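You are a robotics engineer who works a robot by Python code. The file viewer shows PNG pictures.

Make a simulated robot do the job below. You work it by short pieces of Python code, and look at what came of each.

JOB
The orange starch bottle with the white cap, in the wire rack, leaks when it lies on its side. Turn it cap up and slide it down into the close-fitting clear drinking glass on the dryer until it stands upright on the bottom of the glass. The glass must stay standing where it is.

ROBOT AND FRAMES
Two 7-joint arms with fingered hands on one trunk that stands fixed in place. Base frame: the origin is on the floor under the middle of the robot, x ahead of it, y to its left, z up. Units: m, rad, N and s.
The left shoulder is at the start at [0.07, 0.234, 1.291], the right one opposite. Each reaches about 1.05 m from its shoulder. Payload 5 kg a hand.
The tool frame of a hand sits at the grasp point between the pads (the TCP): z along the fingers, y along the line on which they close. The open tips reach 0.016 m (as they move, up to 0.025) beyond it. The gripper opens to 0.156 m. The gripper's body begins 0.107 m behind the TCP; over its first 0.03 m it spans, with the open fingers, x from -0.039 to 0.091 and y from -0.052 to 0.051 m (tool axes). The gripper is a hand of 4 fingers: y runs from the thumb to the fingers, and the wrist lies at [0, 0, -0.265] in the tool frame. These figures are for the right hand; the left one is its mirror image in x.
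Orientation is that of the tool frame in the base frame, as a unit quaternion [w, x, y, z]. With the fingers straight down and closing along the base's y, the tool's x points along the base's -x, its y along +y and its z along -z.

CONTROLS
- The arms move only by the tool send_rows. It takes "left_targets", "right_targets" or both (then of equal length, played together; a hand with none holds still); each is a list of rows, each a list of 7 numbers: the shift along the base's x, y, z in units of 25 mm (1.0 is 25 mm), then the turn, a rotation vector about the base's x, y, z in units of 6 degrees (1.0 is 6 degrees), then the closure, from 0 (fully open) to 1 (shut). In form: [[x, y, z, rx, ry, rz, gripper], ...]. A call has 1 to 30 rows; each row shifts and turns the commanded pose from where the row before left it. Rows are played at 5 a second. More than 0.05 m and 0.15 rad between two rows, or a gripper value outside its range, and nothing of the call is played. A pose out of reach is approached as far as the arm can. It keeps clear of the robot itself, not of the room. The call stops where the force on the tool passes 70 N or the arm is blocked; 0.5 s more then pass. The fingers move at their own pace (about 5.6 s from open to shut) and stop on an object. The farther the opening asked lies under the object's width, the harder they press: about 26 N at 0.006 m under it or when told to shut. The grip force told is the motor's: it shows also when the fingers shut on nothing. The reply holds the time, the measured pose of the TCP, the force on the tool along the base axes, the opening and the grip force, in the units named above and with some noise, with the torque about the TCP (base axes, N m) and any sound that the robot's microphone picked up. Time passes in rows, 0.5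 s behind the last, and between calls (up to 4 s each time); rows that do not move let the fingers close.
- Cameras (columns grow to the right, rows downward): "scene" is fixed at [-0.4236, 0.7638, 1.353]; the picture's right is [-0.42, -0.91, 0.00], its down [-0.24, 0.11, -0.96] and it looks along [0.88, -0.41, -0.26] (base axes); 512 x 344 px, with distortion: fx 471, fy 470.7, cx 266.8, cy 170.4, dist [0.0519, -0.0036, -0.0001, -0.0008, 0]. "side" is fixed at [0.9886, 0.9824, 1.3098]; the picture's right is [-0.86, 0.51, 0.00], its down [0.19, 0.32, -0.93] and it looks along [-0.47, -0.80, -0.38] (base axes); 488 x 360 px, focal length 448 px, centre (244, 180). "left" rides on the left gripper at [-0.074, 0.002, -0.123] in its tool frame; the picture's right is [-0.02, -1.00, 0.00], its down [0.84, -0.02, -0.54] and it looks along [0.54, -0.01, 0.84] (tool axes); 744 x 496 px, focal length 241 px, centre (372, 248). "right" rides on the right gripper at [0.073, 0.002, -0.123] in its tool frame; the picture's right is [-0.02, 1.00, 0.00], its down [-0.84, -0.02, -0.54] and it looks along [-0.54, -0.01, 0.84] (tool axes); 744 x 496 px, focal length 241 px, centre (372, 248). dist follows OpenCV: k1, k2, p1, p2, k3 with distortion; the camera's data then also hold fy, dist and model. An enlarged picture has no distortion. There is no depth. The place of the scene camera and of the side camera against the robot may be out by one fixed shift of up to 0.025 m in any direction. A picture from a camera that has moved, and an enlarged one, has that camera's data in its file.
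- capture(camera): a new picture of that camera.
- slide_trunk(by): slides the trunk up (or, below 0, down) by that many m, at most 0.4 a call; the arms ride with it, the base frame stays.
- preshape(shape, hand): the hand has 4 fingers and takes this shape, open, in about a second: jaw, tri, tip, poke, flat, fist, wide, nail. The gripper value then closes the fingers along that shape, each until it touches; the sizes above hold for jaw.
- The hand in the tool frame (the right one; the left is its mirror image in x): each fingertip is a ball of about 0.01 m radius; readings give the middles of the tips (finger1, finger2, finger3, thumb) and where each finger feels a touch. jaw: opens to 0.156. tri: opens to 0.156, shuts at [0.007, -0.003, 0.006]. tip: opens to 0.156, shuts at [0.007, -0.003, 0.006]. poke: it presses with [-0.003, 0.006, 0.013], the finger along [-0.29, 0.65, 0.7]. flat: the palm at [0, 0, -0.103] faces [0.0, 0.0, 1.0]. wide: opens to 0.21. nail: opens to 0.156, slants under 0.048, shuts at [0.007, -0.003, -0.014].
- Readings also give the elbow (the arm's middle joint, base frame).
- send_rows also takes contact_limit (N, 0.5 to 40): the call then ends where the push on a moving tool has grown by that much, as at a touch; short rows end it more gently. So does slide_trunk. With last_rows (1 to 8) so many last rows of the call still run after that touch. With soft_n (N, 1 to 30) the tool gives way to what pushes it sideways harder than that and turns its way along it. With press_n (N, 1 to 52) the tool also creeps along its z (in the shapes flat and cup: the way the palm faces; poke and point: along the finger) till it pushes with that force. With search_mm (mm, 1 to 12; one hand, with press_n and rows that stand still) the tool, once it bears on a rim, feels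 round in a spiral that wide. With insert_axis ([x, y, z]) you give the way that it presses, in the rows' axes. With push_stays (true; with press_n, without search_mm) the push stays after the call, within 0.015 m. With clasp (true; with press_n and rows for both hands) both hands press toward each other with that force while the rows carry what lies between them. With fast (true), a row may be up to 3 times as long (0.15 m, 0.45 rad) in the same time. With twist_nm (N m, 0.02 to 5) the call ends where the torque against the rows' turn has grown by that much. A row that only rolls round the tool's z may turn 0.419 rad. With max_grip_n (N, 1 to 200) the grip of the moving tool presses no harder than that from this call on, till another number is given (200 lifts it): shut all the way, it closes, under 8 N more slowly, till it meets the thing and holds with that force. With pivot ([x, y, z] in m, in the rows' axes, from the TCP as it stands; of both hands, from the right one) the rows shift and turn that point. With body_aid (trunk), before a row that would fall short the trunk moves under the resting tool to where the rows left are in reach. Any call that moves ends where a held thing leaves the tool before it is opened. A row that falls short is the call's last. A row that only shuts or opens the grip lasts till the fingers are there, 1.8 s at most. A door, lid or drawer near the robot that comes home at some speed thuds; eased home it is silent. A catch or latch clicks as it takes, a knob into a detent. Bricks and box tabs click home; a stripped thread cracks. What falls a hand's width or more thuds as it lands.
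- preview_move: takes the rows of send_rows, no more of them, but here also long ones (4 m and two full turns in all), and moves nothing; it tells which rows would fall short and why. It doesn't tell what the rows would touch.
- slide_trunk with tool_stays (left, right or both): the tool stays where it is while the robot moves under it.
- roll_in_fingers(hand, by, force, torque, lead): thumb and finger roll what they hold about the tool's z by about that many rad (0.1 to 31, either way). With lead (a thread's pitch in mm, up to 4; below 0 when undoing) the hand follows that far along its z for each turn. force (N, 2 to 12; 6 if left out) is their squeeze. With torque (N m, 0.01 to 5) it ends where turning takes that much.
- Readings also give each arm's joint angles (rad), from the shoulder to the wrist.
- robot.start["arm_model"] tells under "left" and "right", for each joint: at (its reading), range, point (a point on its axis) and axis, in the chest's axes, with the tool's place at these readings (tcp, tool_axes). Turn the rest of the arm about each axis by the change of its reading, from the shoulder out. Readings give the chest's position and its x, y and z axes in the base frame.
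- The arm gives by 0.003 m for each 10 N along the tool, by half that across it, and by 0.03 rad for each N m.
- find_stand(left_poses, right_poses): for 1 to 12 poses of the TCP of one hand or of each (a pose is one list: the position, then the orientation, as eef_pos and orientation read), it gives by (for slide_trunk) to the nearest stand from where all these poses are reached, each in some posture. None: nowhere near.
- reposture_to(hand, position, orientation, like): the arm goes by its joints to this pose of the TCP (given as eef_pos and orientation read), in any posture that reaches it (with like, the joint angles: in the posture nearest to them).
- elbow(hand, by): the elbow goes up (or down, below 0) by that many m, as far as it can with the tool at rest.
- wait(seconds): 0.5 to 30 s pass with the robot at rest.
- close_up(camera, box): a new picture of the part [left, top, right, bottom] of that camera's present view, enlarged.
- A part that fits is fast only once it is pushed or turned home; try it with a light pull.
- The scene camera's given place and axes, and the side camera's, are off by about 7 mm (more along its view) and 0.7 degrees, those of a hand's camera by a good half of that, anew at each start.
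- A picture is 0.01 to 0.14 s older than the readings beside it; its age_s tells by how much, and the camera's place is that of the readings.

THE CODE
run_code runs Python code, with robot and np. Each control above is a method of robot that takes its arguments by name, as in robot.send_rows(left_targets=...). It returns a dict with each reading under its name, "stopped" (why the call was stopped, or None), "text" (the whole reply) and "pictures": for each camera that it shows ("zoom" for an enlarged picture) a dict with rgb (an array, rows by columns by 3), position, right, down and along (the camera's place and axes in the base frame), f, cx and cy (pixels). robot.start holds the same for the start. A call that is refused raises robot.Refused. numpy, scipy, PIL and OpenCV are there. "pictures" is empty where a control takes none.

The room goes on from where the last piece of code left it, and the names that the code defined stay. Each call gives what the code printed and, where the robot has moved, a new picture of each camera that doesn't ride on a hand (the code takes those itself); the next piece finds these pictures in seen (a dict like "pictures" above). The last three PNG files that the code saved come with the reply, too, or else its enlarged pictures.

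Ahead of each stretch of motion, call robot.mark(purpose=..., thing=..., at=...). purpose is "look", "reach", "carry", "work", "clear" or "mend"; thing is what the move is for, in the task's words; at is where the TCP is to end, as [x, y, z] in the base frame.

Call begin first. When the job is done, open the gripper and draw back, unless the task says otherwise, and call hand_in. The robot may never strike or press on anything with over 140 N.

Request:
begin()

```text
The code runs in /workdir/runs/start0.
time: 0.0
left_eef_pos: [0.5417, 0.5037, 1.2328]
left_orientation: [0.0, -0.001, 1.0, 0.0]
left_force: [-0.2, 1.0, -0.4]
left_moment: [0.0, -0.02, 0.02]
left_gripper_width: 0.1557
left_grasp_force: 0.0
left_shape: jaw
left_fingertips: [[-0.0222, 0.0889, 0.0059], [0.0216, 0.0882, 0.0058], [0.0219, -0.0882, 0.0053], [-0.0218, -0.0885, 0.0063]]
left_joint angles: [-0.096, 1.969, 0.335, 1.799, 2.012, -1.689, 1.913]
left_elbow: [0.1146, 0.5538, 1.433]
right_eef_pos: [0.5332, 0.0224, 1.2244]
right_orientation: [0.002, 0.001, 1.0, 0.0]
right_force: [0.5, 0.1, 0.8]
right_moment: [0.0, -0.02, 0.01]
right_gripper_width: 0.1559
right_grasp_force: 0.0
right_shape: jaw
right_fingertips: [[0.0227, 0.0865, 0.0061], [-0.0223, 0.0865, 0.0056], [-0.0218, -0.0874, 0.0063], [0.0219, -0.0877, 0.0058]]
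right_joint angles: [1.571, 0.417, -1.108, 1.874, 1.717, -2.011, -0.08]
right_elbow: [0.4006, -0.3495, 1.3062]
trunk travel left (down, up): [-0.676, 0.264]
chest position: [-0.0008, 0.0004, 1.2904]
chest axes: [[1.0, 0.0004, -0.0001], [-0.0004, 1.0, -0.0002], [0.0001, 0.0002, 1.0]]
at 0 s; pictures: scene, side
```

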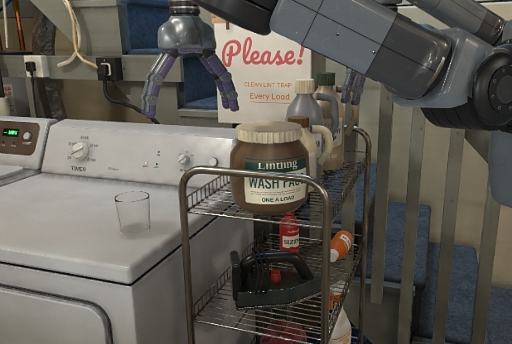

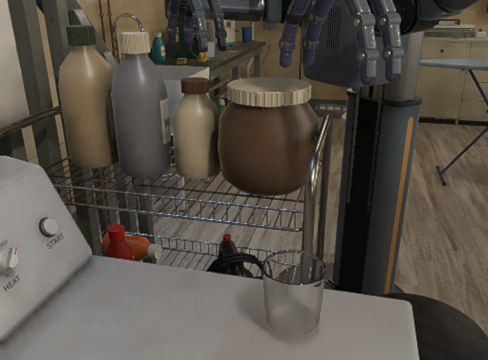

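```python
from PIL import Image
import json
print(robot.start.keys())
print(robot.start['arm_model'])
for k,p in robot.start['pictures'].items():
    print(k,{a:b for a,b in p.items() if a!='rgb'})
def save(p,name,scale=1):
    im=Image.fromarray(np.asarray(p['rgb']).astype(np.uint8))
    if scale!=1: im=im.resize((int(im.width*scale),int(im.height*scale)),Image.LANCZOS)
    im.save(name)
L0=robot.capture(camera='left')['pictures']['left']; save(L0,'l.png',1.5)
R0=robot.capture(camera='right')['pictures']['right']; save(R0,'r.png',1.5)
Z=robot.close_up(camera='scene',box=[200,170,420,340])['pictures']['zoom']; save(Z,'z.png')
for p in (L0,R0,Z): print({a:b for a,b in p.items() if a!='rgb'},p['rgb'].shape)
```

```text
dict_keys(['stopped', 'text', 'time', 'left_eef_pos', 'left_orientation', 'left_force', 'left_moment', 'left_gripper_width', 'left_grasp_force', 'left_shape', 'left_fingertips', 'left_joint angles', 'left_elbow', 'right_eef_pos', 'right_orientation', 'right_force', 'right_moment', 'right_gripper_width', 'right_grasp_force', 'right_shape', 'right_fingertips', 'right_joint angles', 'right_elbow', 'trunk travel left (down, up)', 'chest position', 'chest axes', 'pictures', 'arm_model'])
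{'left': {'at': [-0.09564, 1.96891, 0.3351, 1.79996, 2.01202, -1.68948, 1.91358], 'range': [[-1.15192, 2.96706], [-0.40143, 2.56563], [-2.56563, 2.56563], [0.03491, 2.51327], [-2.86234, 2.86234], [-2.00713, 2.00713], [-3.00197, 3.00197]], 'point': [[0.0698, 0.1568, 0.0001], [0.0698, 0.2334, 0.0001], [0.0737, 0.3305, 0.0408], [0.1146, 0.5531, 0.1427], [0.2495, 0.5365, 0.1727], [0.541, 0.5045, 0.2068], [0.541, 0.5045, 0.1518]], 'axis': [[0.0, -1.0, -0.0002], [0.9954, 0.0, -0.0953], [-0.0369, -0.9217, -0.386], [0.2444, 0.3662, -0.8978], [-0.9352, 0.3336, -0.1185], [-0.336, -0.9419, -0.0001], [-0.0001, 0.0, 1.0]], 'slides': [False, False, False, False, False, False, False], 'tcp': [0.5411, 0.5045, -0.0579], 'tool_axes': [[-1.0, -0.0001, -0.0001], [-0.0001, 1.0, 0.0], [0.0001, 0.0, -1.0]]}, 'right': {'at': [1.57045, 0.41696, -1.10881, 1.87448, 1.71688, -2.0101, -0.08081], 'range': [[-1.15192, 2.96706], [-0.40143, 2.56563], [-2.56563, 2.56563], [0.03491, 2.51327], [-2.86234, 2.86234], [-2.00713, 2.00713], [-3.00197, 3.00197]], 'point': [[0.0698, -0.1572, 0.0001], [0.0698, -0.2338, 0.0], [0.1662, -0.2765, 0.0], [0.403, -0.3493, 0.0146], [0.445, -0.2319, 0.0765], [0.5335, 0.0218, 0.1989], [0.5336, 0.0218, 0.1439]], 'axis': [[0.0, -1.0, -0.0002], [-0.0001, 0.0002, -1.0], [0.9143, -0.405, -0.0002], [-0.1804, -0.4076, 0.8952], [0.0727, 0.9021, 0.4254], [0.9967, -0.0809, 0.0013], [0.0014, 0.0001, -1.0]], 'slides': [False, False, False, False, False, False, False], 'tcp': [0.5339, 0.0218, -0.0658], 'tool_axes': [[-1.0, 0.0002, -0.0014], [0.0002, 1.0, 0.0001], [0.0014, 0.0001, -1.0]]}}
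scene {'position': array([-0.4236,  0.7638,  1.353 ]), 'right': array([-0.4209, -0.9071,  0.    ]), 'down': array([-0.2388,  0.1108, -0.9647]), 'along': array([ 0.8751, -0.4061, -0.2632]), 'f': 471.0, 'cx': 266.8, 'cy': 170.4, 'fy': 470.7, 'dist': array([ 0.0519, -0.0036, -0.0001, -0.0008,  0.    ]), 'model': 'radial', 'age_s': 0.013}
right {'position': array([0.4598, 0.0255, 1.3494]), 'right': array([ 2.340e-02,  9.997e-01, -5.000e-04]), 'down': array([ 0.8387, -0.0194,  0.5443]), 'along': array([ 0.5441, -0.0131, -0.839 ]), 'f': 241.3, 'cx': 372.0, 'cy': 248.0, 'age_s': 0.032}
left {'position': array([0.6146, 0.5079, 1.3554]), 'right': array([ 2.650e-02, -9.997e-01, -4.000e-04]), 'down': array([-0.8378, -0.0224,  0.5455]), 'along': array([-0.5453, -0.0141, -0.8382]), 'f': 241.3, 'cx': 372.0, 'cy': 248.0, 'age_s': 0.033}
side {'position': array([0.9886, 0.9824, 1.3098]), 'right': array([-0.8594,  0.5113,  0.    ]), 'down': array([ 0.1926,  0.3238, -0.9263]), 'along': array([-0.4736, -0.7961, -0.3767]), 'f': 448.5, 'cx': 244.0, 'cy': 180.0, 'age_s': 0.046}
{'position': array([0.6146, 0.5079, 1.3554]), 'right': array([ 2.650e-02, -9.997e-01, -4.000e-04]), 'down': array([-0.8378, -0.0224,  0.5455]), 'along': array([-0.5453, -0.0141, -0.8382]), 'f': 241.3, 'cx': 372.0, 'cy': 248.0, 'age_s': 0.033} (496, 744, 3)
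{'position': array([0.4598, 0.0255, 1.3494]), 'right': array([ 2.340e-02,  9.997e-01, -5.000e-04]), 'down': array([ 0.8387, -0.0194,  0.5443]), 'along': array([ 0.5441, -0.0131, -0.839 ]), 'f': 241.3, 'cx': 372.0, 'cy': 248.0, 'age_s': 0.032} (496, 744, 3)
{'position': array([-0.4236,  0.7638,  1.353 ]), 'right': array([-0.4209, -0.9071,  0.    ]), 'down': array([-0.2388,  0.1108, -0.9647]), 'along': array([ 0.8751, -0.4061, -0.2632]), 'f': 963.4, 'cx': 168.2, 'cy': 0.8, 'age_s': 0.013} (346, 512, 3)
at 0 s; pictures: l.png, r.png, z.png
```

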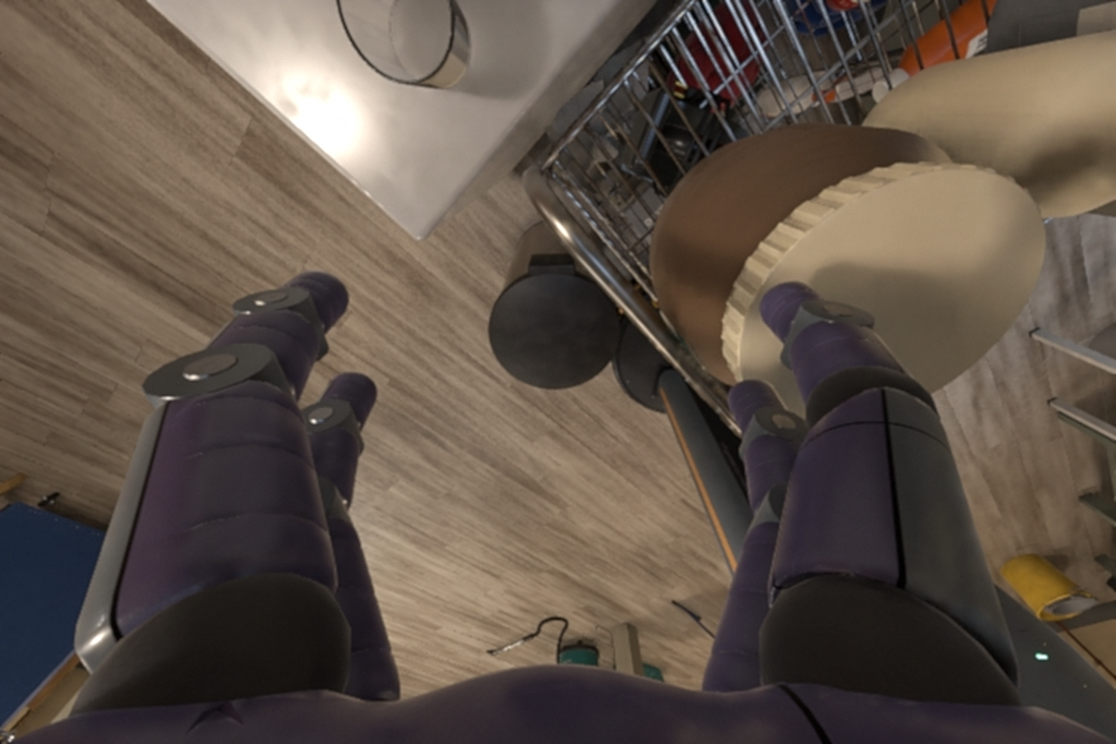

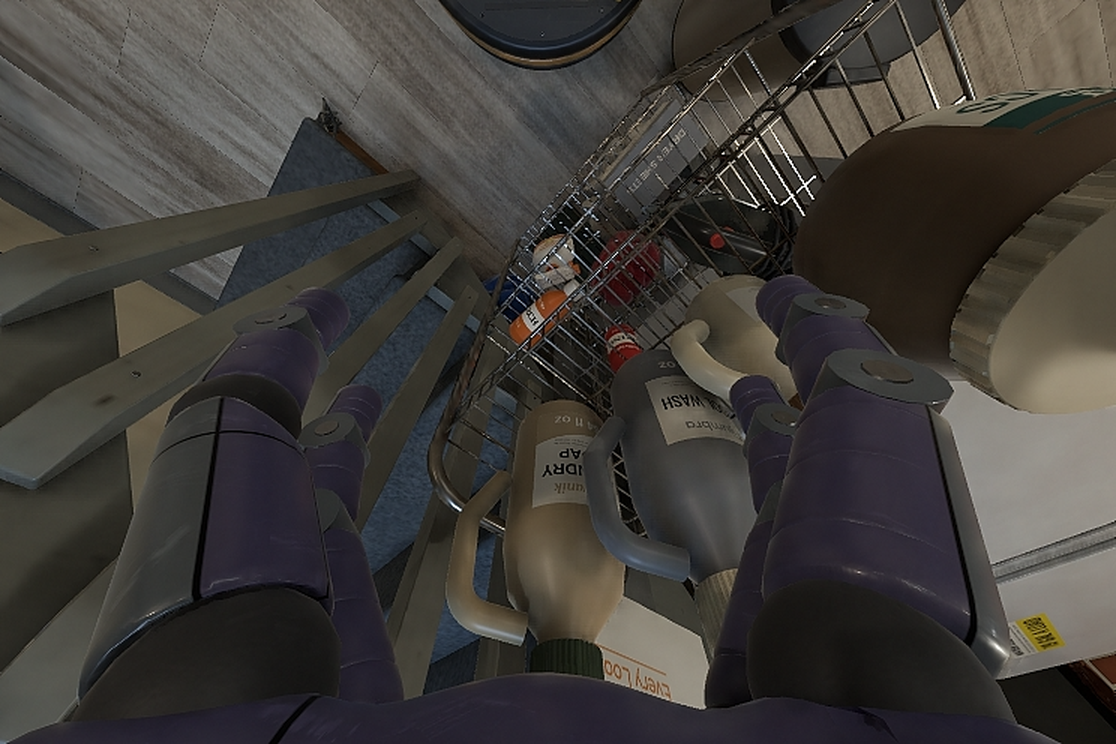

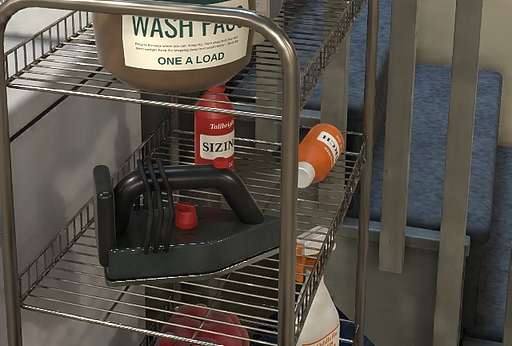

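```python
def zoom(cam,box,name=None,scale=2):
    p=robot.close_up(camera=cam,box=box)['pictures']['zoom']
    if name: save(p,name,scale)
    return p
Zs1=zoom('scene',[300,205,390,285],'a.png')
Zr1=zoom('right',[310,160,434,260],'b.png',1.5)
Zd1=zoom('side',[85,205,185,280],'c.png')
for p in (Zs1,Zr1,Zd1): print({a:b for a,b in p.items() if a!='rgb'},p['rgb'].shape)
```

```text
{'position': array([-0.4236,  0.7638,  1.353 ]), 'right': array([-0.4209, -0.9071,  0.    ]), 'down': array([-0.2388,  0.1108, -0.9647]), 'along': array([ 0.8751, -0.4061, -0.2632]), 'f': 2039.4, 'cx': -81.6, 'cy': -149.5, 'age_s': 0.013} (346, 512, 3)
{'position': array([0.4598, 0.0255, 1.3494]), 'right': array([ 2.340e-02,  9.997e-01, -5.000e-04]), 'down': array([ 0.8387, -0.0194,  0.5443]), 'along': array([ 0.5441, -0.0131, -0.839 ]), 'f': 1197.0, 'cx': 372.0, 'cy': 436.5, 'age_s': 0.032} (496, 744, 3)
{'position': array([0.9886, 0.9824, 1.3098]), 'right': array([-0.8594,  0.5113,  0.    ]), 'down': array([ 0.1926,  0.3238, -0.9263]), 'along': array([-0.4736, -0.7961, -0.3767]), 'f': 2152.7, 'cx': 767.2, 'cy': -120.0, 'age_s': 0.046} (360, 488, 3)
at 0 s; pictures: a.png, b.png, c.png
```

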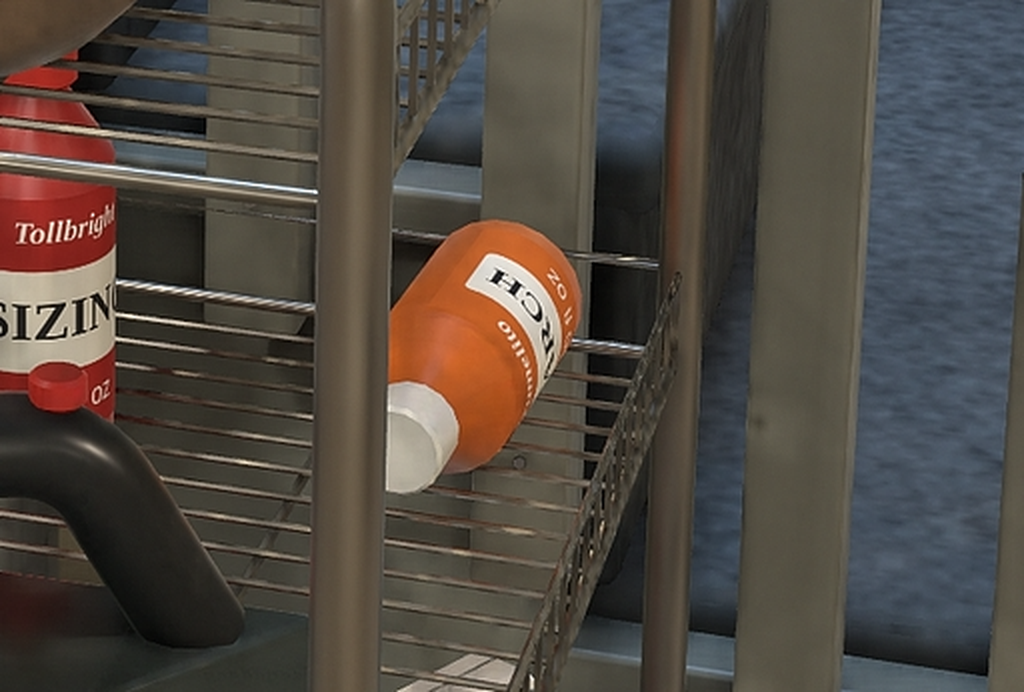

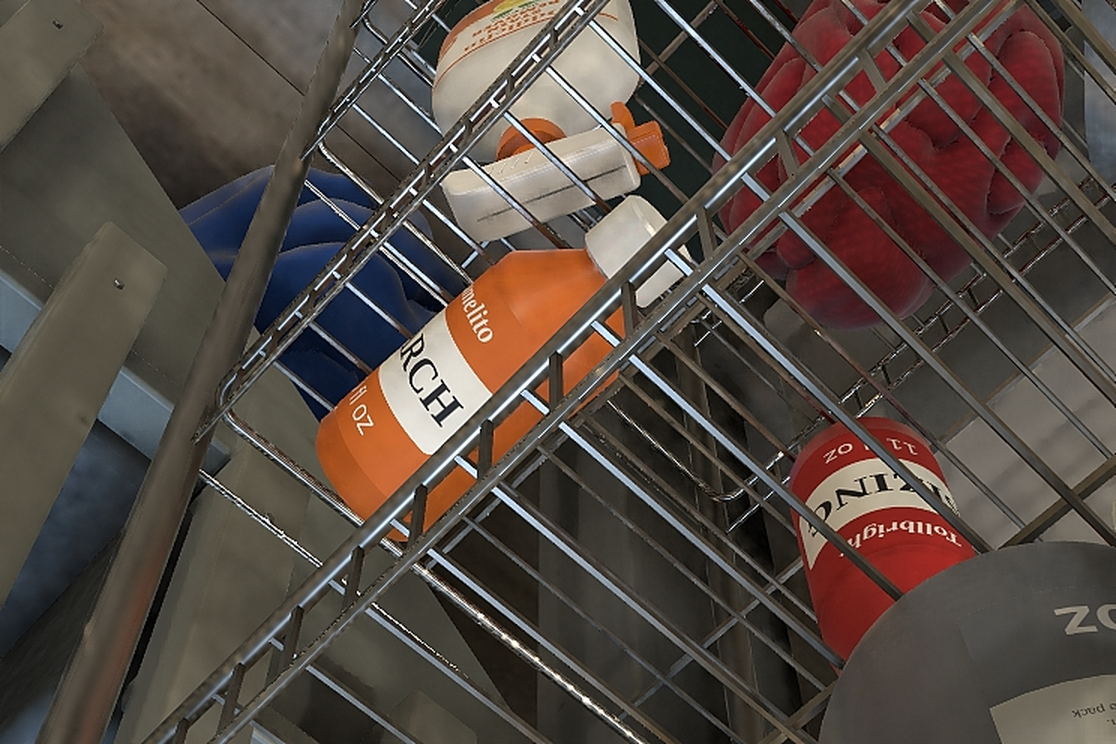

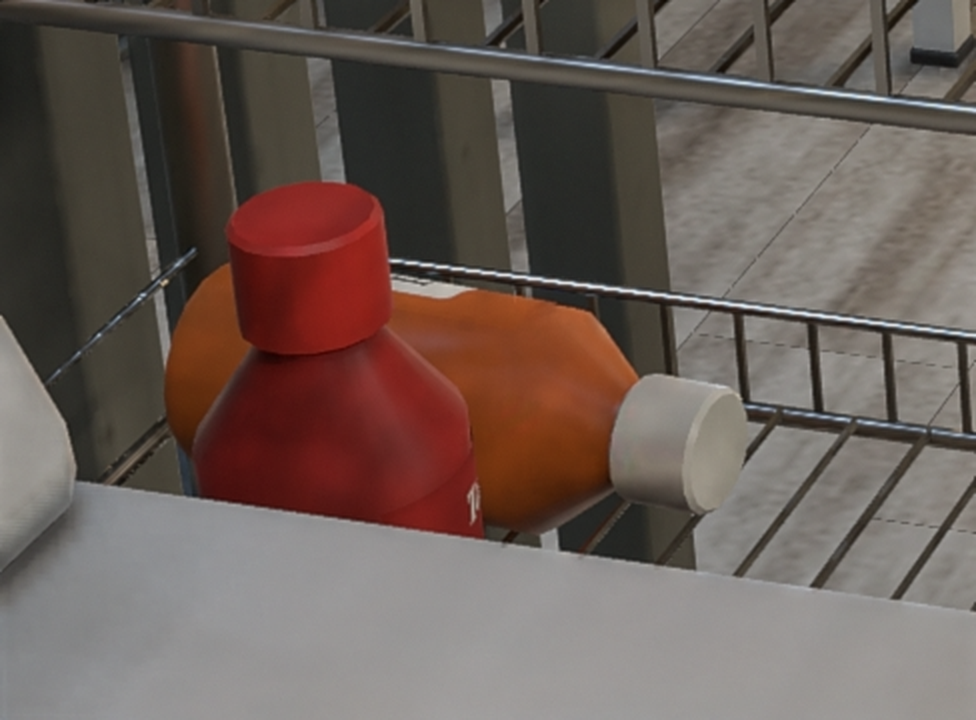

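```python
import cv2
def ray(p,u,v,s=1):
    u/=s; v/=s
    x=(u-p['cx'])/p['f']; y=(v-p['cy'])/p.get('fy',p['f'])
    if 'dist' in p and p.get('dist') is not None:
        K=np.array([[p['f'],0,p['cx']],[0,p.get('fy',p['f']),p['cy']],[0,0,1]])
        x,y=cv2.undistortPoints(np.array([[[u,v]]],float),K,np.array(p['dist'],float))[0,0]
    d=np.array(p['along'])+x*np.array(p['right'])+y*np.array(p['down'])
    return np.array(p['position'],float),d/np.linalg.norm(d)
def tri(*rays):
    A=np.zeros((3,3));b=np.zeros(3)
    for o,d in rays:
        M=np.eye(3)-np.outer(d,d);A+=M;b+=M@o
    X=np.linalg.solve(A,b)
    return X.round(4),[round(float(np.linalg.norm(np.cross(X-o,d))),4) for o,d in rays]
def proj(p,X,s=1):
    v=np.array(X,float)-p['position']
    z=v@p['along'];x=(v@p['right'])/z;y=(v@p['down'])/z
    if p.get('dist') is not None:
        k=p['dist'];r2=x*x+y*y;f=1+k[0]*r2+k[1]*r2*r2;x=x*f;y=y*f
    return np.stack([(p['cx']+p['f']*x)*s,(p['cy']+p.get('fy',p['f'])*y)*s],-1)
def onz(r,z):
    o,d=r;return (o+d*(z-o[2])/d[2]).round(4)
print('cap',tri(ray(Zs1,402,453,2),ray(Zd1,717,450,2)),tri(ray(Zs1,402,453,2),ray(Zd1,717,450,2),ray(Zr1,663,228,1.5)))
print('bottom',tri(ray(Zs1,512,290,2),ray(Zr1,375,490,1.5)))
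Zs2=zoom('scene',[95,175,175,250],'a.png')
Zd2=zoom('side',[235,240,355,350],'b.png')
Zl2=zoom('left',[200,0,340,93],'c.png',1.5)
for p in (Zs2,Zd2,Zl2): print({a:b for a,b in p.items() if a!='rgb'},p['rgb'].shape)
```

```text
cap (array([0.6755, 0.0378, 0.7233]), [0.0027, 0.0027]) (array([0.6766, 0.0488, 0.7289]), [0.0109, 0.0025, 0.0098])
bottom (array([ 0.7722, -0.0607,  0.7352]), [0.0114, 0.0114])
{'position': array([-0.4236,  0.7638,  1.353 ]), 'right': array([-0.4209, -0.9071,  0.    ]), 'down': array([-0.2388,  0.1108, -0.9647]), 'along': array([ 0.8751, -0.4061, -0.2632]), 'f': 2176.7, 'cx': 861.3, 'cy': -21.1, 'age_s': 0.013} (346, 512, 3)
{'position': array([0.9886, 0.9824, 1.3098]), 'right': array([-0.8594,  0.5113,  0.    ]), 'down': array([ 0.1926,  0.3238, -0.9263]), 'along': array([-0.4736, -0.7961, -0.3767]), 'f': 1467.7, 'cx': 77.1, 'cy': -196.4, 'age_s': 0.046} (360, 488, 3)
{'position': array([0.6146, 0.5079, 1.3554]), 'right': array([ 2.650e-02, -9.997e-01, -4.000e-04]), 'down': array([-0.8378, -0.0224,  0.5455]), 'along': array([-0.5453, -0.0141, -0.8382]), 'f': 1282.5, 'cx': 914.1, 'cy': 1317.9, 'age_s': 0.033} (496, 744, 3)
at 0 s; pictures: a.png, b.png, c.png
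```

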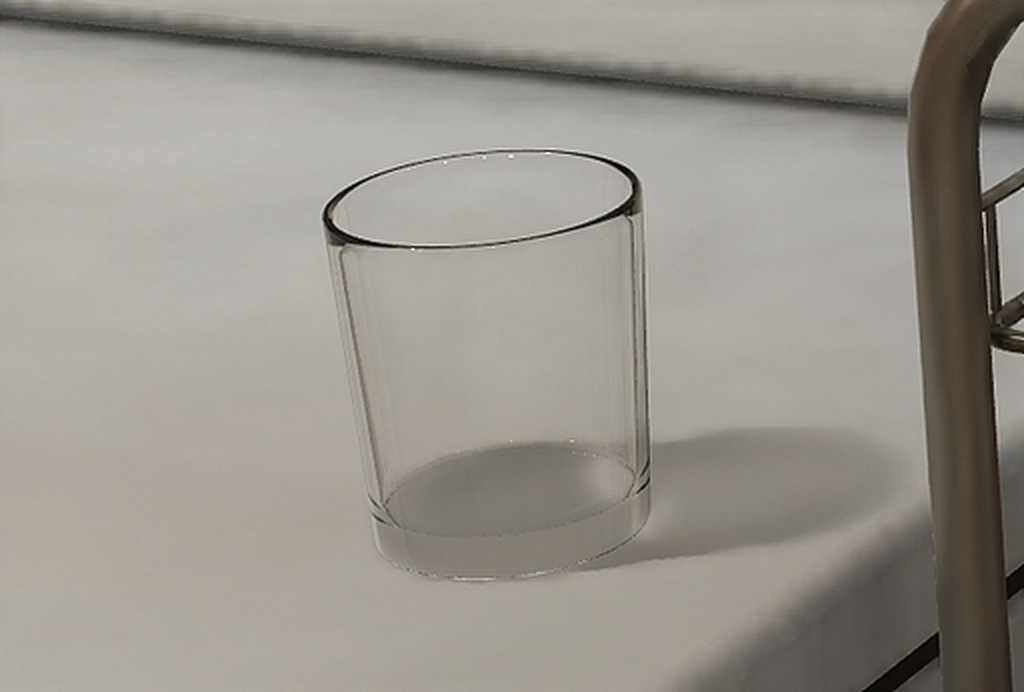

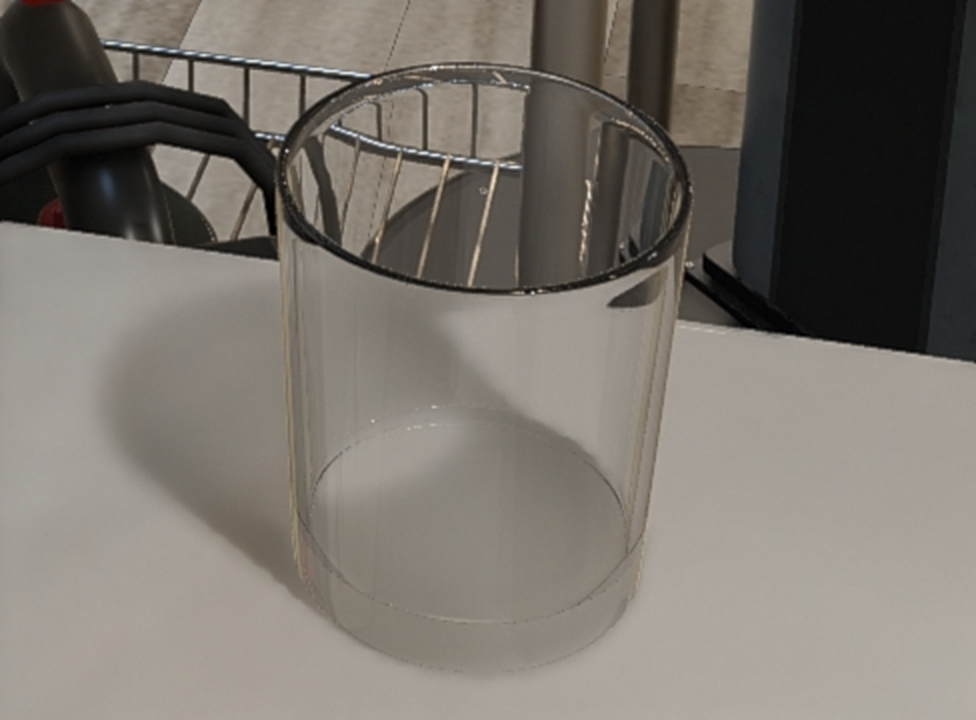

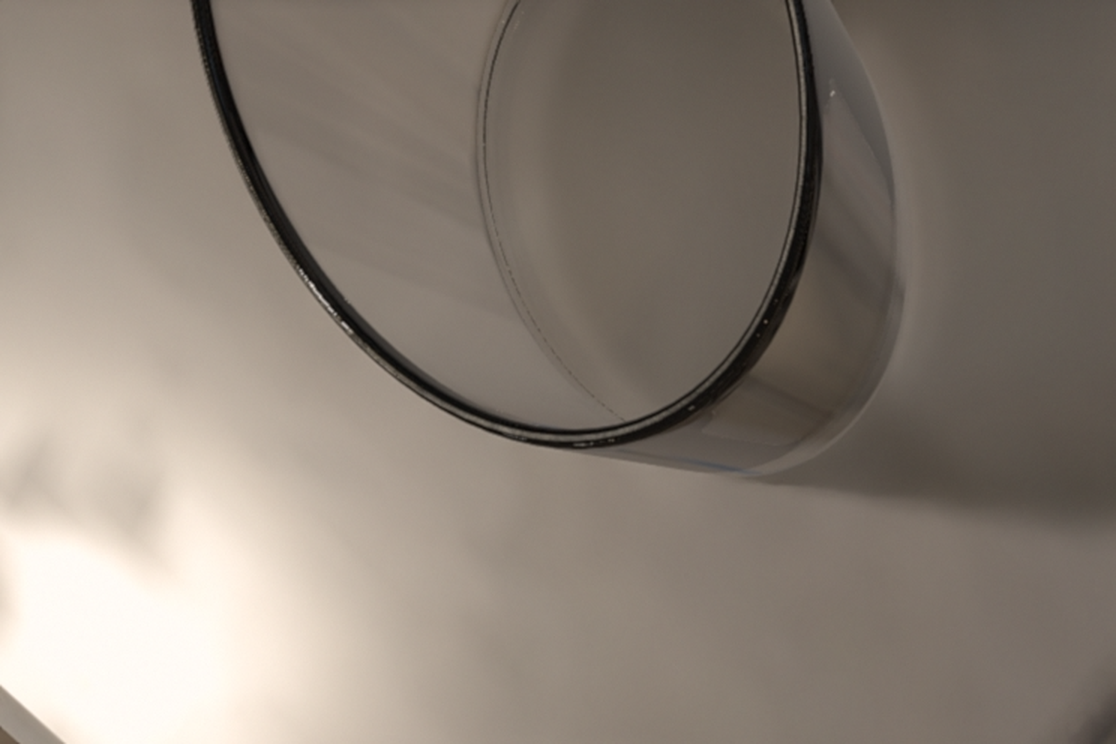

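```python
print('rim',tri(ray(Zs2,482,198,2),ray(Zd2,484,176,2)))
print('base',tri(ray(Zs2,513,528,2),ray(Zd2,468,560,2)))
S0=robot.capture(camera='scene')['pictures']['scene'];D0=robot.capture(camera='side')['pictures']['side']
save(S0,'a.png',3);save(D0,'b.png',3)
Zr2=zoom('right',[200,20,650,420],'c.png',2)
```

```text
rim (array([0.6884, 0.6027, 0.9956]), [0.0013, 0.0013])
base (array([0.6871, 0.6018, 0.9033]), [0.0009, 0.0009])
at 0 s; pictures: a.png, b.png, c.png
```

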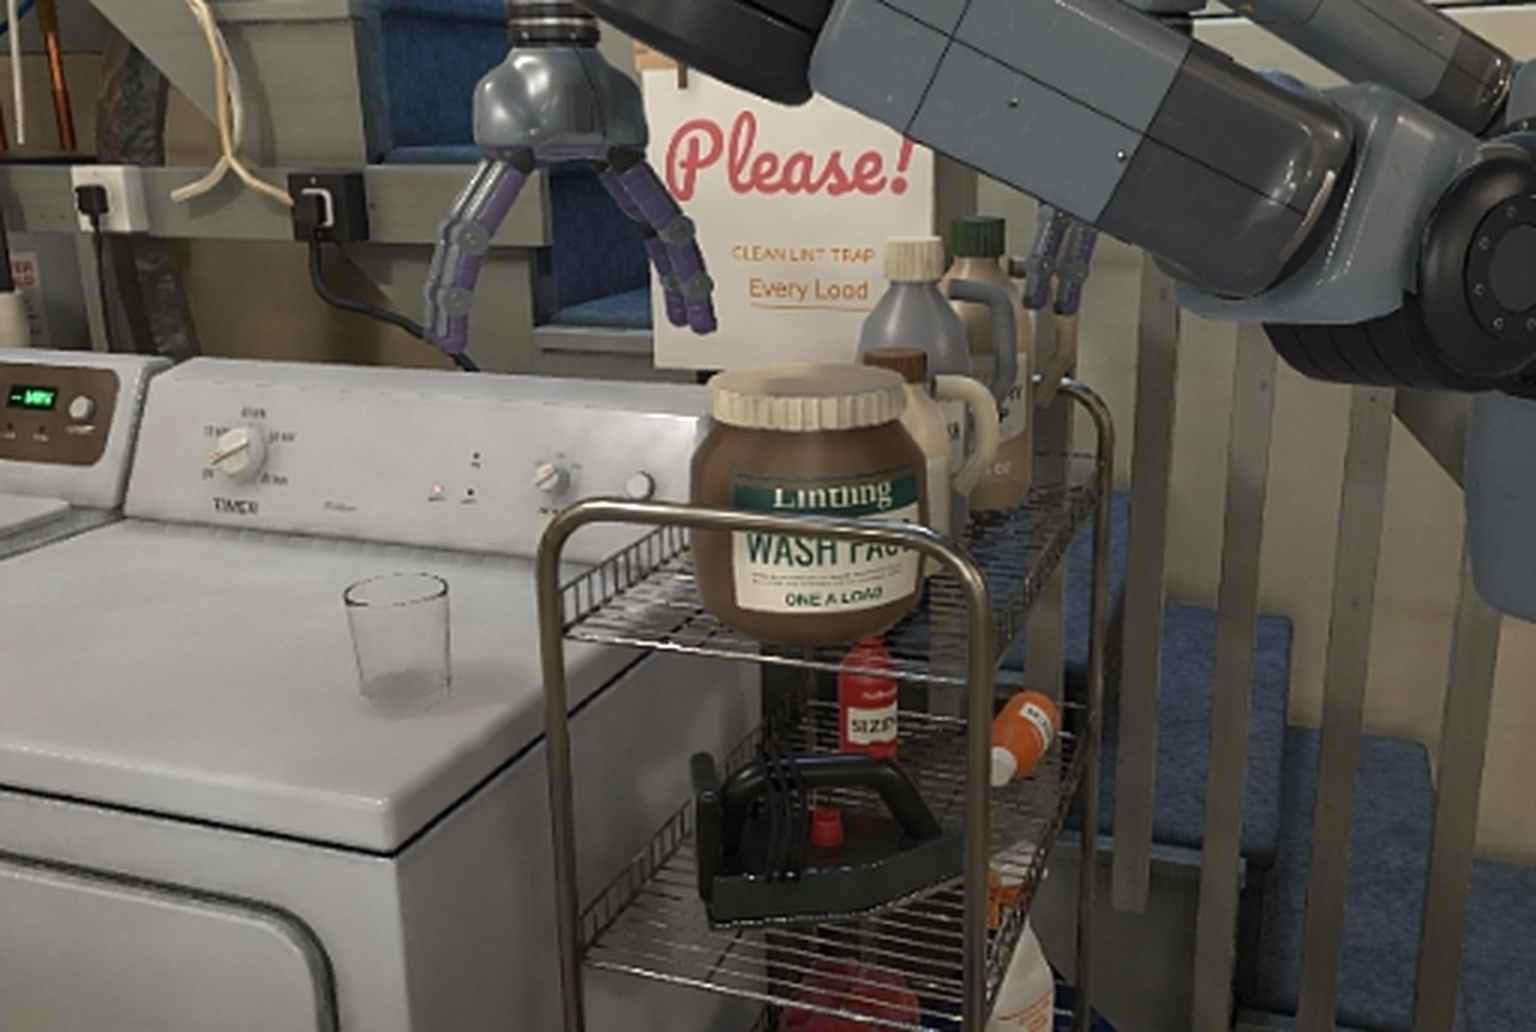

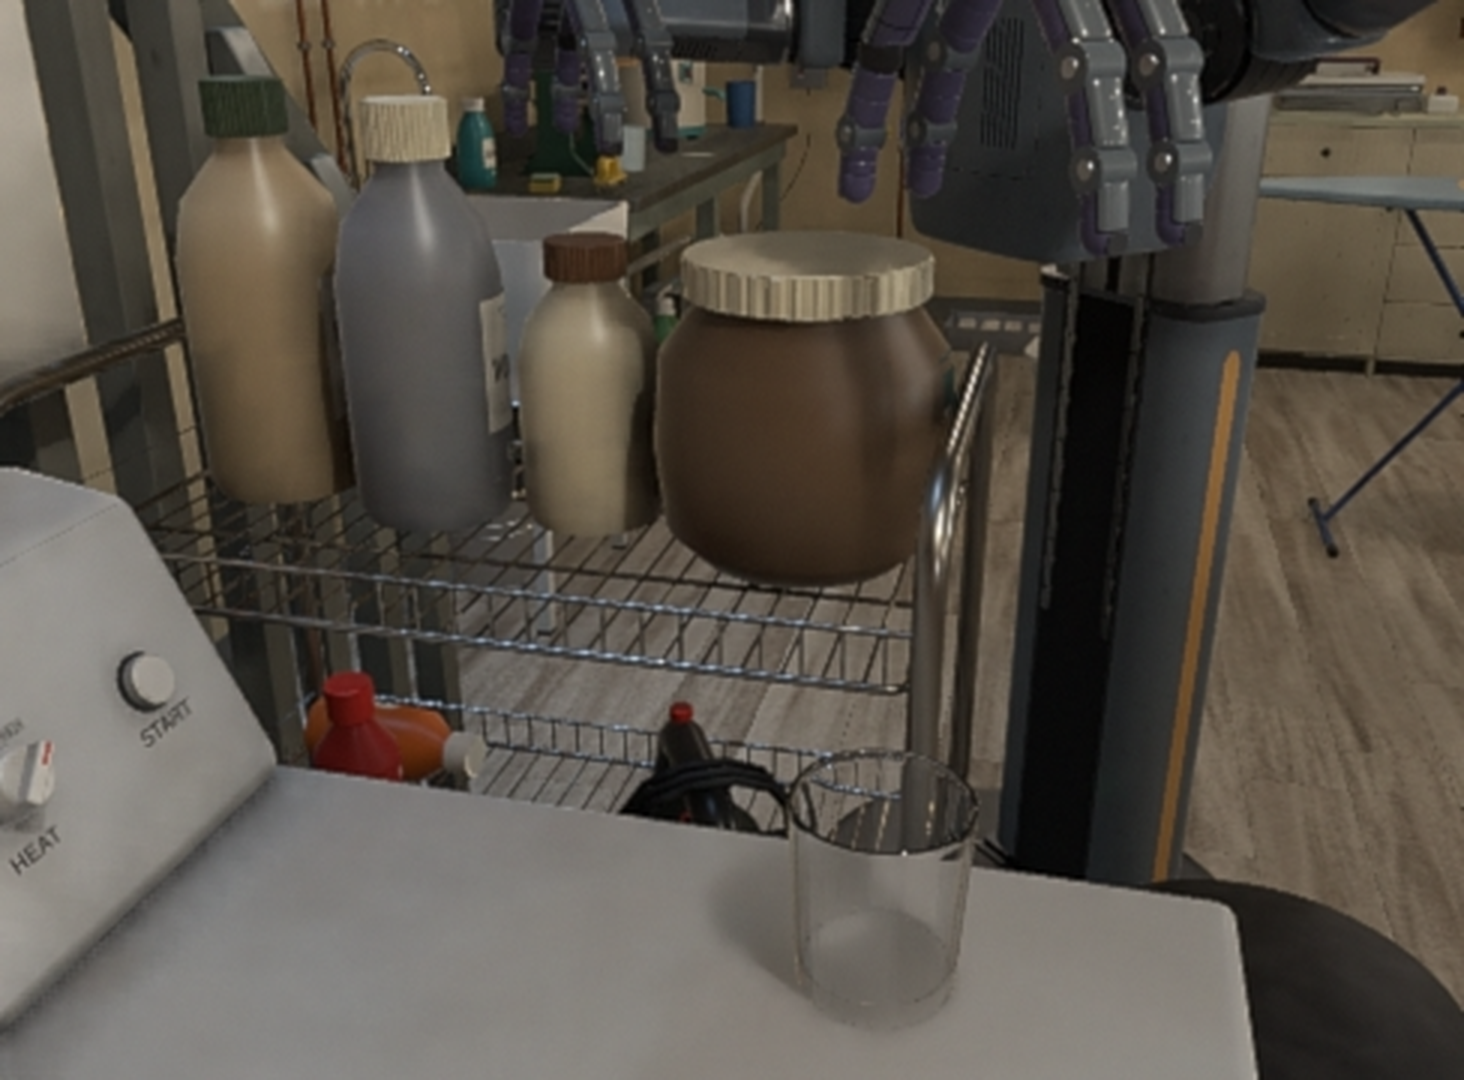

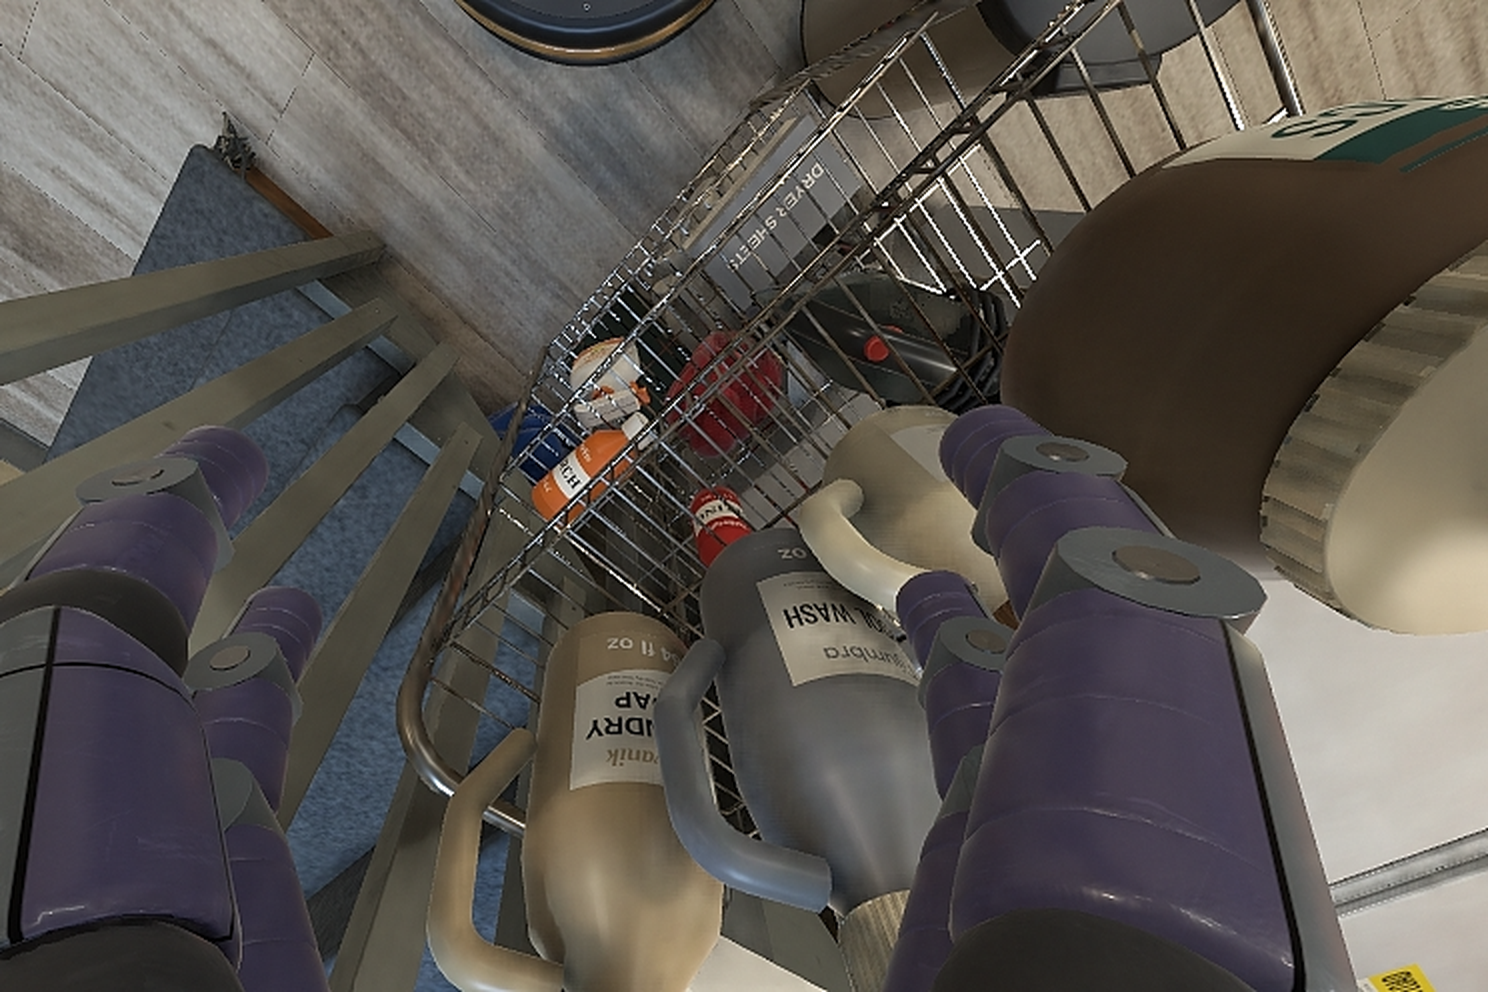

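```python
from scipy.spatial.transform import Rotation as Rot
from PIL import ImageDraw
def Rq(q): return Rot.from_quat([q[1],q[2],q[3],q[0]])
def qR(R):
    q=(R if isinstance(R,Rot) else Rot.from_matrix(R)).as_quat(); return [q[3],q[0],q[1],q[2]]
st=robot.start
tipsW={h:np.array(st[h+'_eef_pos'])+Rq(st[h+'_orientation']).apply(st[h+'_fingertips']) for h in('left','right')}
print(tipsW)
def overlay(p,name,pts=(),lines=(),s=2,rad=None):
    im=Image.fromarray(np.asarray(p['rgb']).astype(np.uint8)); im=im.resize((int(im.width*s),int(im.height*s)),Image.LANCZOS)
    d=ImageDraw.Draw(im)
    for X in pts:
        z=(np.array(X)-p['position'])@p['along']
        if z<0.01: continue
        u,v=proj(p,X,s); r=3 if rad is None else rad*p['f']*s/z
        d.ellipse([u-r,v-r,u+r,v+r],outline=(0,255,0))
    for L in lines:
        L=np.array(L)
        if np.any((L-p['position'])@p['along']<0.01): continue
        d.line([tuple(x) for x in proj(p,L,s)],fill=(0,255,255),width=1)
    im.save(name)
Zs3=zoom('scene',[130,55,250,135]);overlay(Zs3,'a.png',tipsW['left'],rad=0.01)
Zd3=zoom('side',[270,0,410,100]);overlay(Zd3,'b.png',tipsW['left'],rad=0.01)
Zd4=zoom('side',[155,0,240,63]);overlay(Zd4,'c.png',tipsW['right'],rad=0.01)
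print(proj(Zs3,tipsW['left'],2),proj(Zd3,tipsW['left'],2),proj(Zd4,tipsW['right'],2))
```

```text
{'left': array([[0.56372216, 0.59264422, 1.2269    ],
       [0.51992364, 0.59185662, 1.227     ],
       [0.51997644, 0.41545638, 1.2275    ],
       [0.56367696, 0.41524378, 1.2265    ]]), 'right': array([[ 0.51069763,  0.1089452 ,  1.2182096 ],
       [ 0.55569518,  0.1088552 ,  1.21888959],
       [ 0.55485018, -0.06504345,  1.2181869 ],
       [ 0.51114802, -0.06525605,  1.2185121 ]])}
[[ 79.2599637  433.86664503]
 [118.01992479 455.79355166]
 [839.46816936 413.05796611]
 [780.84961115 397.56480084]] [[774.27759812 498.72611072]
 [944.5497459  478.63472278]
 [319.81511051 377.58256819]
 [162.43788148 394.12925501]] [[827.0320757  502.58675126]
 [610.30483551 510.74416921]
 [242.36782635 444.64244545]
 [432.45500167 434.05690821]]
at 0 s; pictures: a.png, b.png, c.png
```

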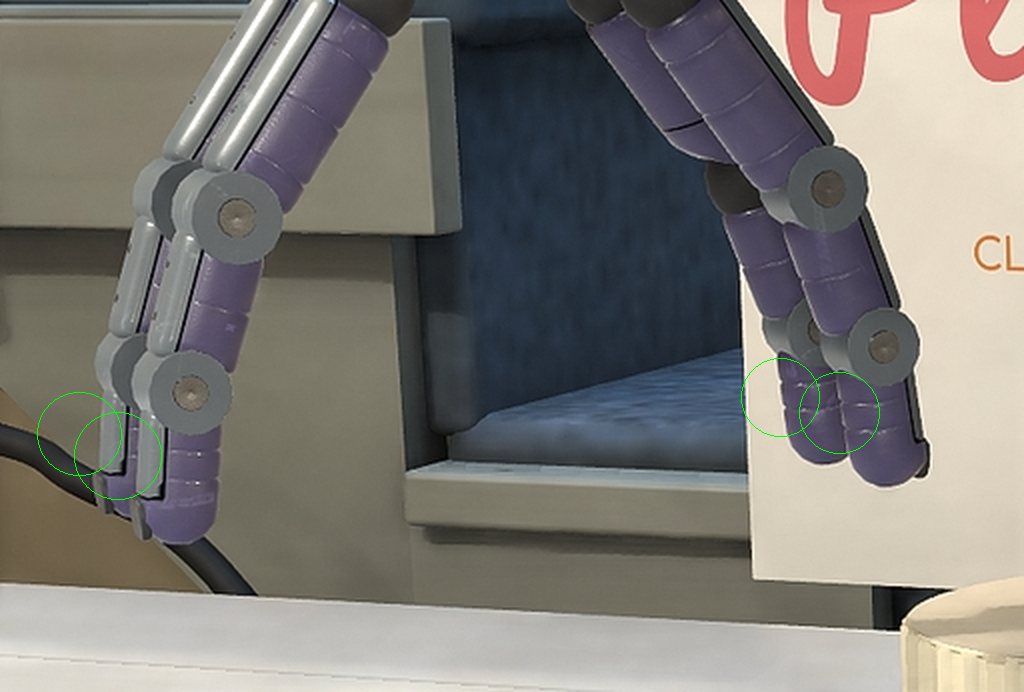

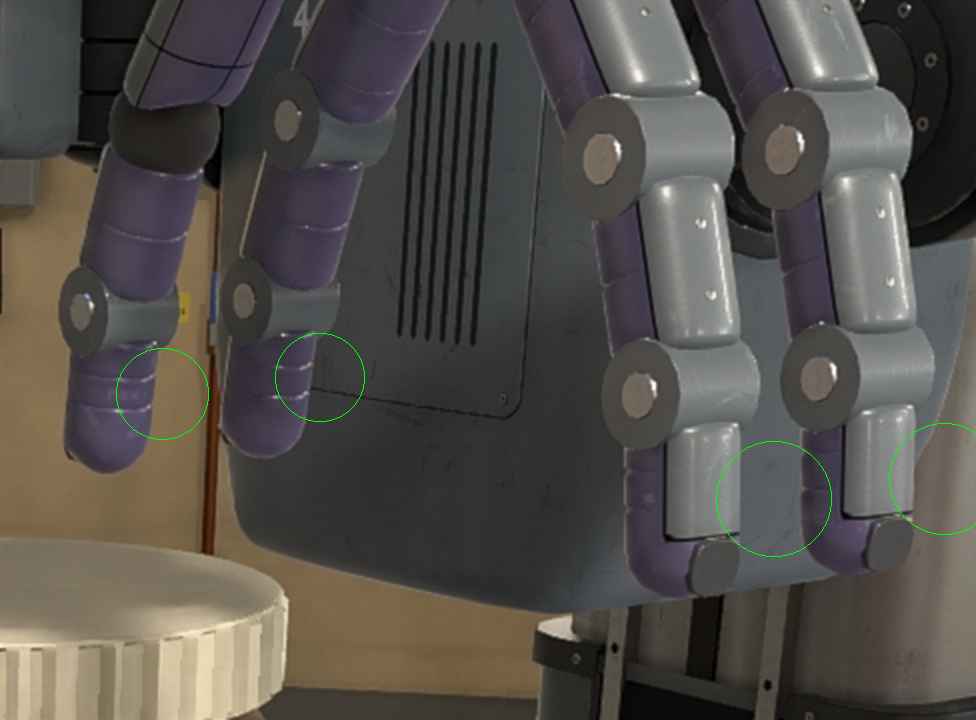

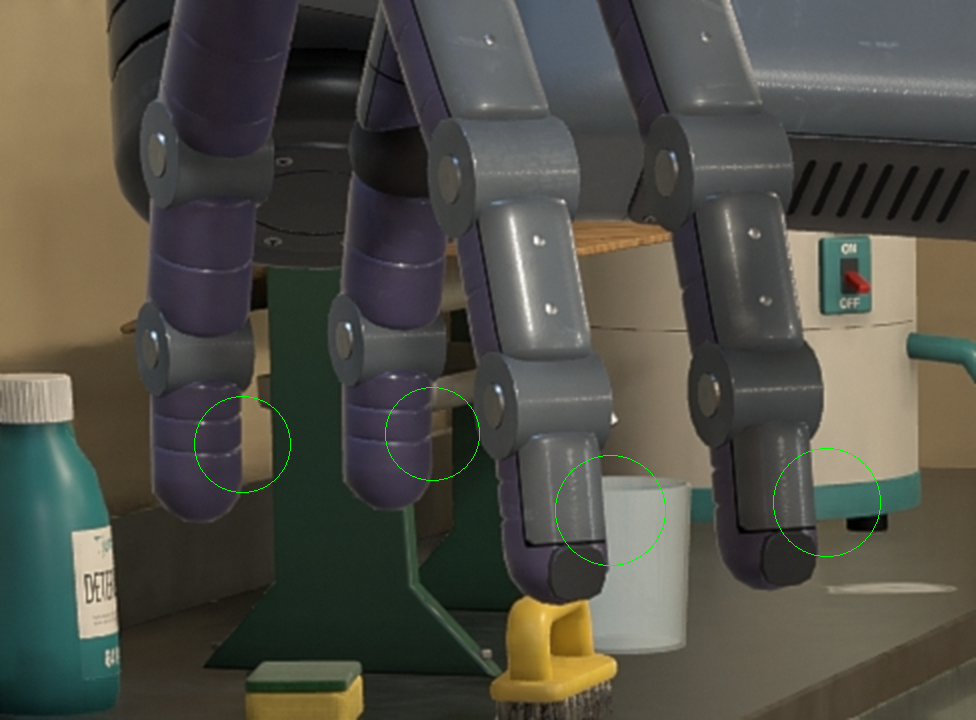

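```python
Zs4=zoom('scene',[275,55,385,135]);overlay(Zs4,'a.png',tipsW['right'],rad=0.01)
overlay(L0,'b.png',tipsW['left'],s=2)
overlay(R0,'c.png',tipsW['right'],s=2)
print(proj(Zs4,tipsW['right'],2))
```

```text
[[ 697.81409136  393.25984303]
 [ 606.61633324  373.52577564]
 [1095.06437377  348.02910015]
 [1195.051229    361.78655174]]
at 0 s; pictures: a.png, b.png, c.png
```

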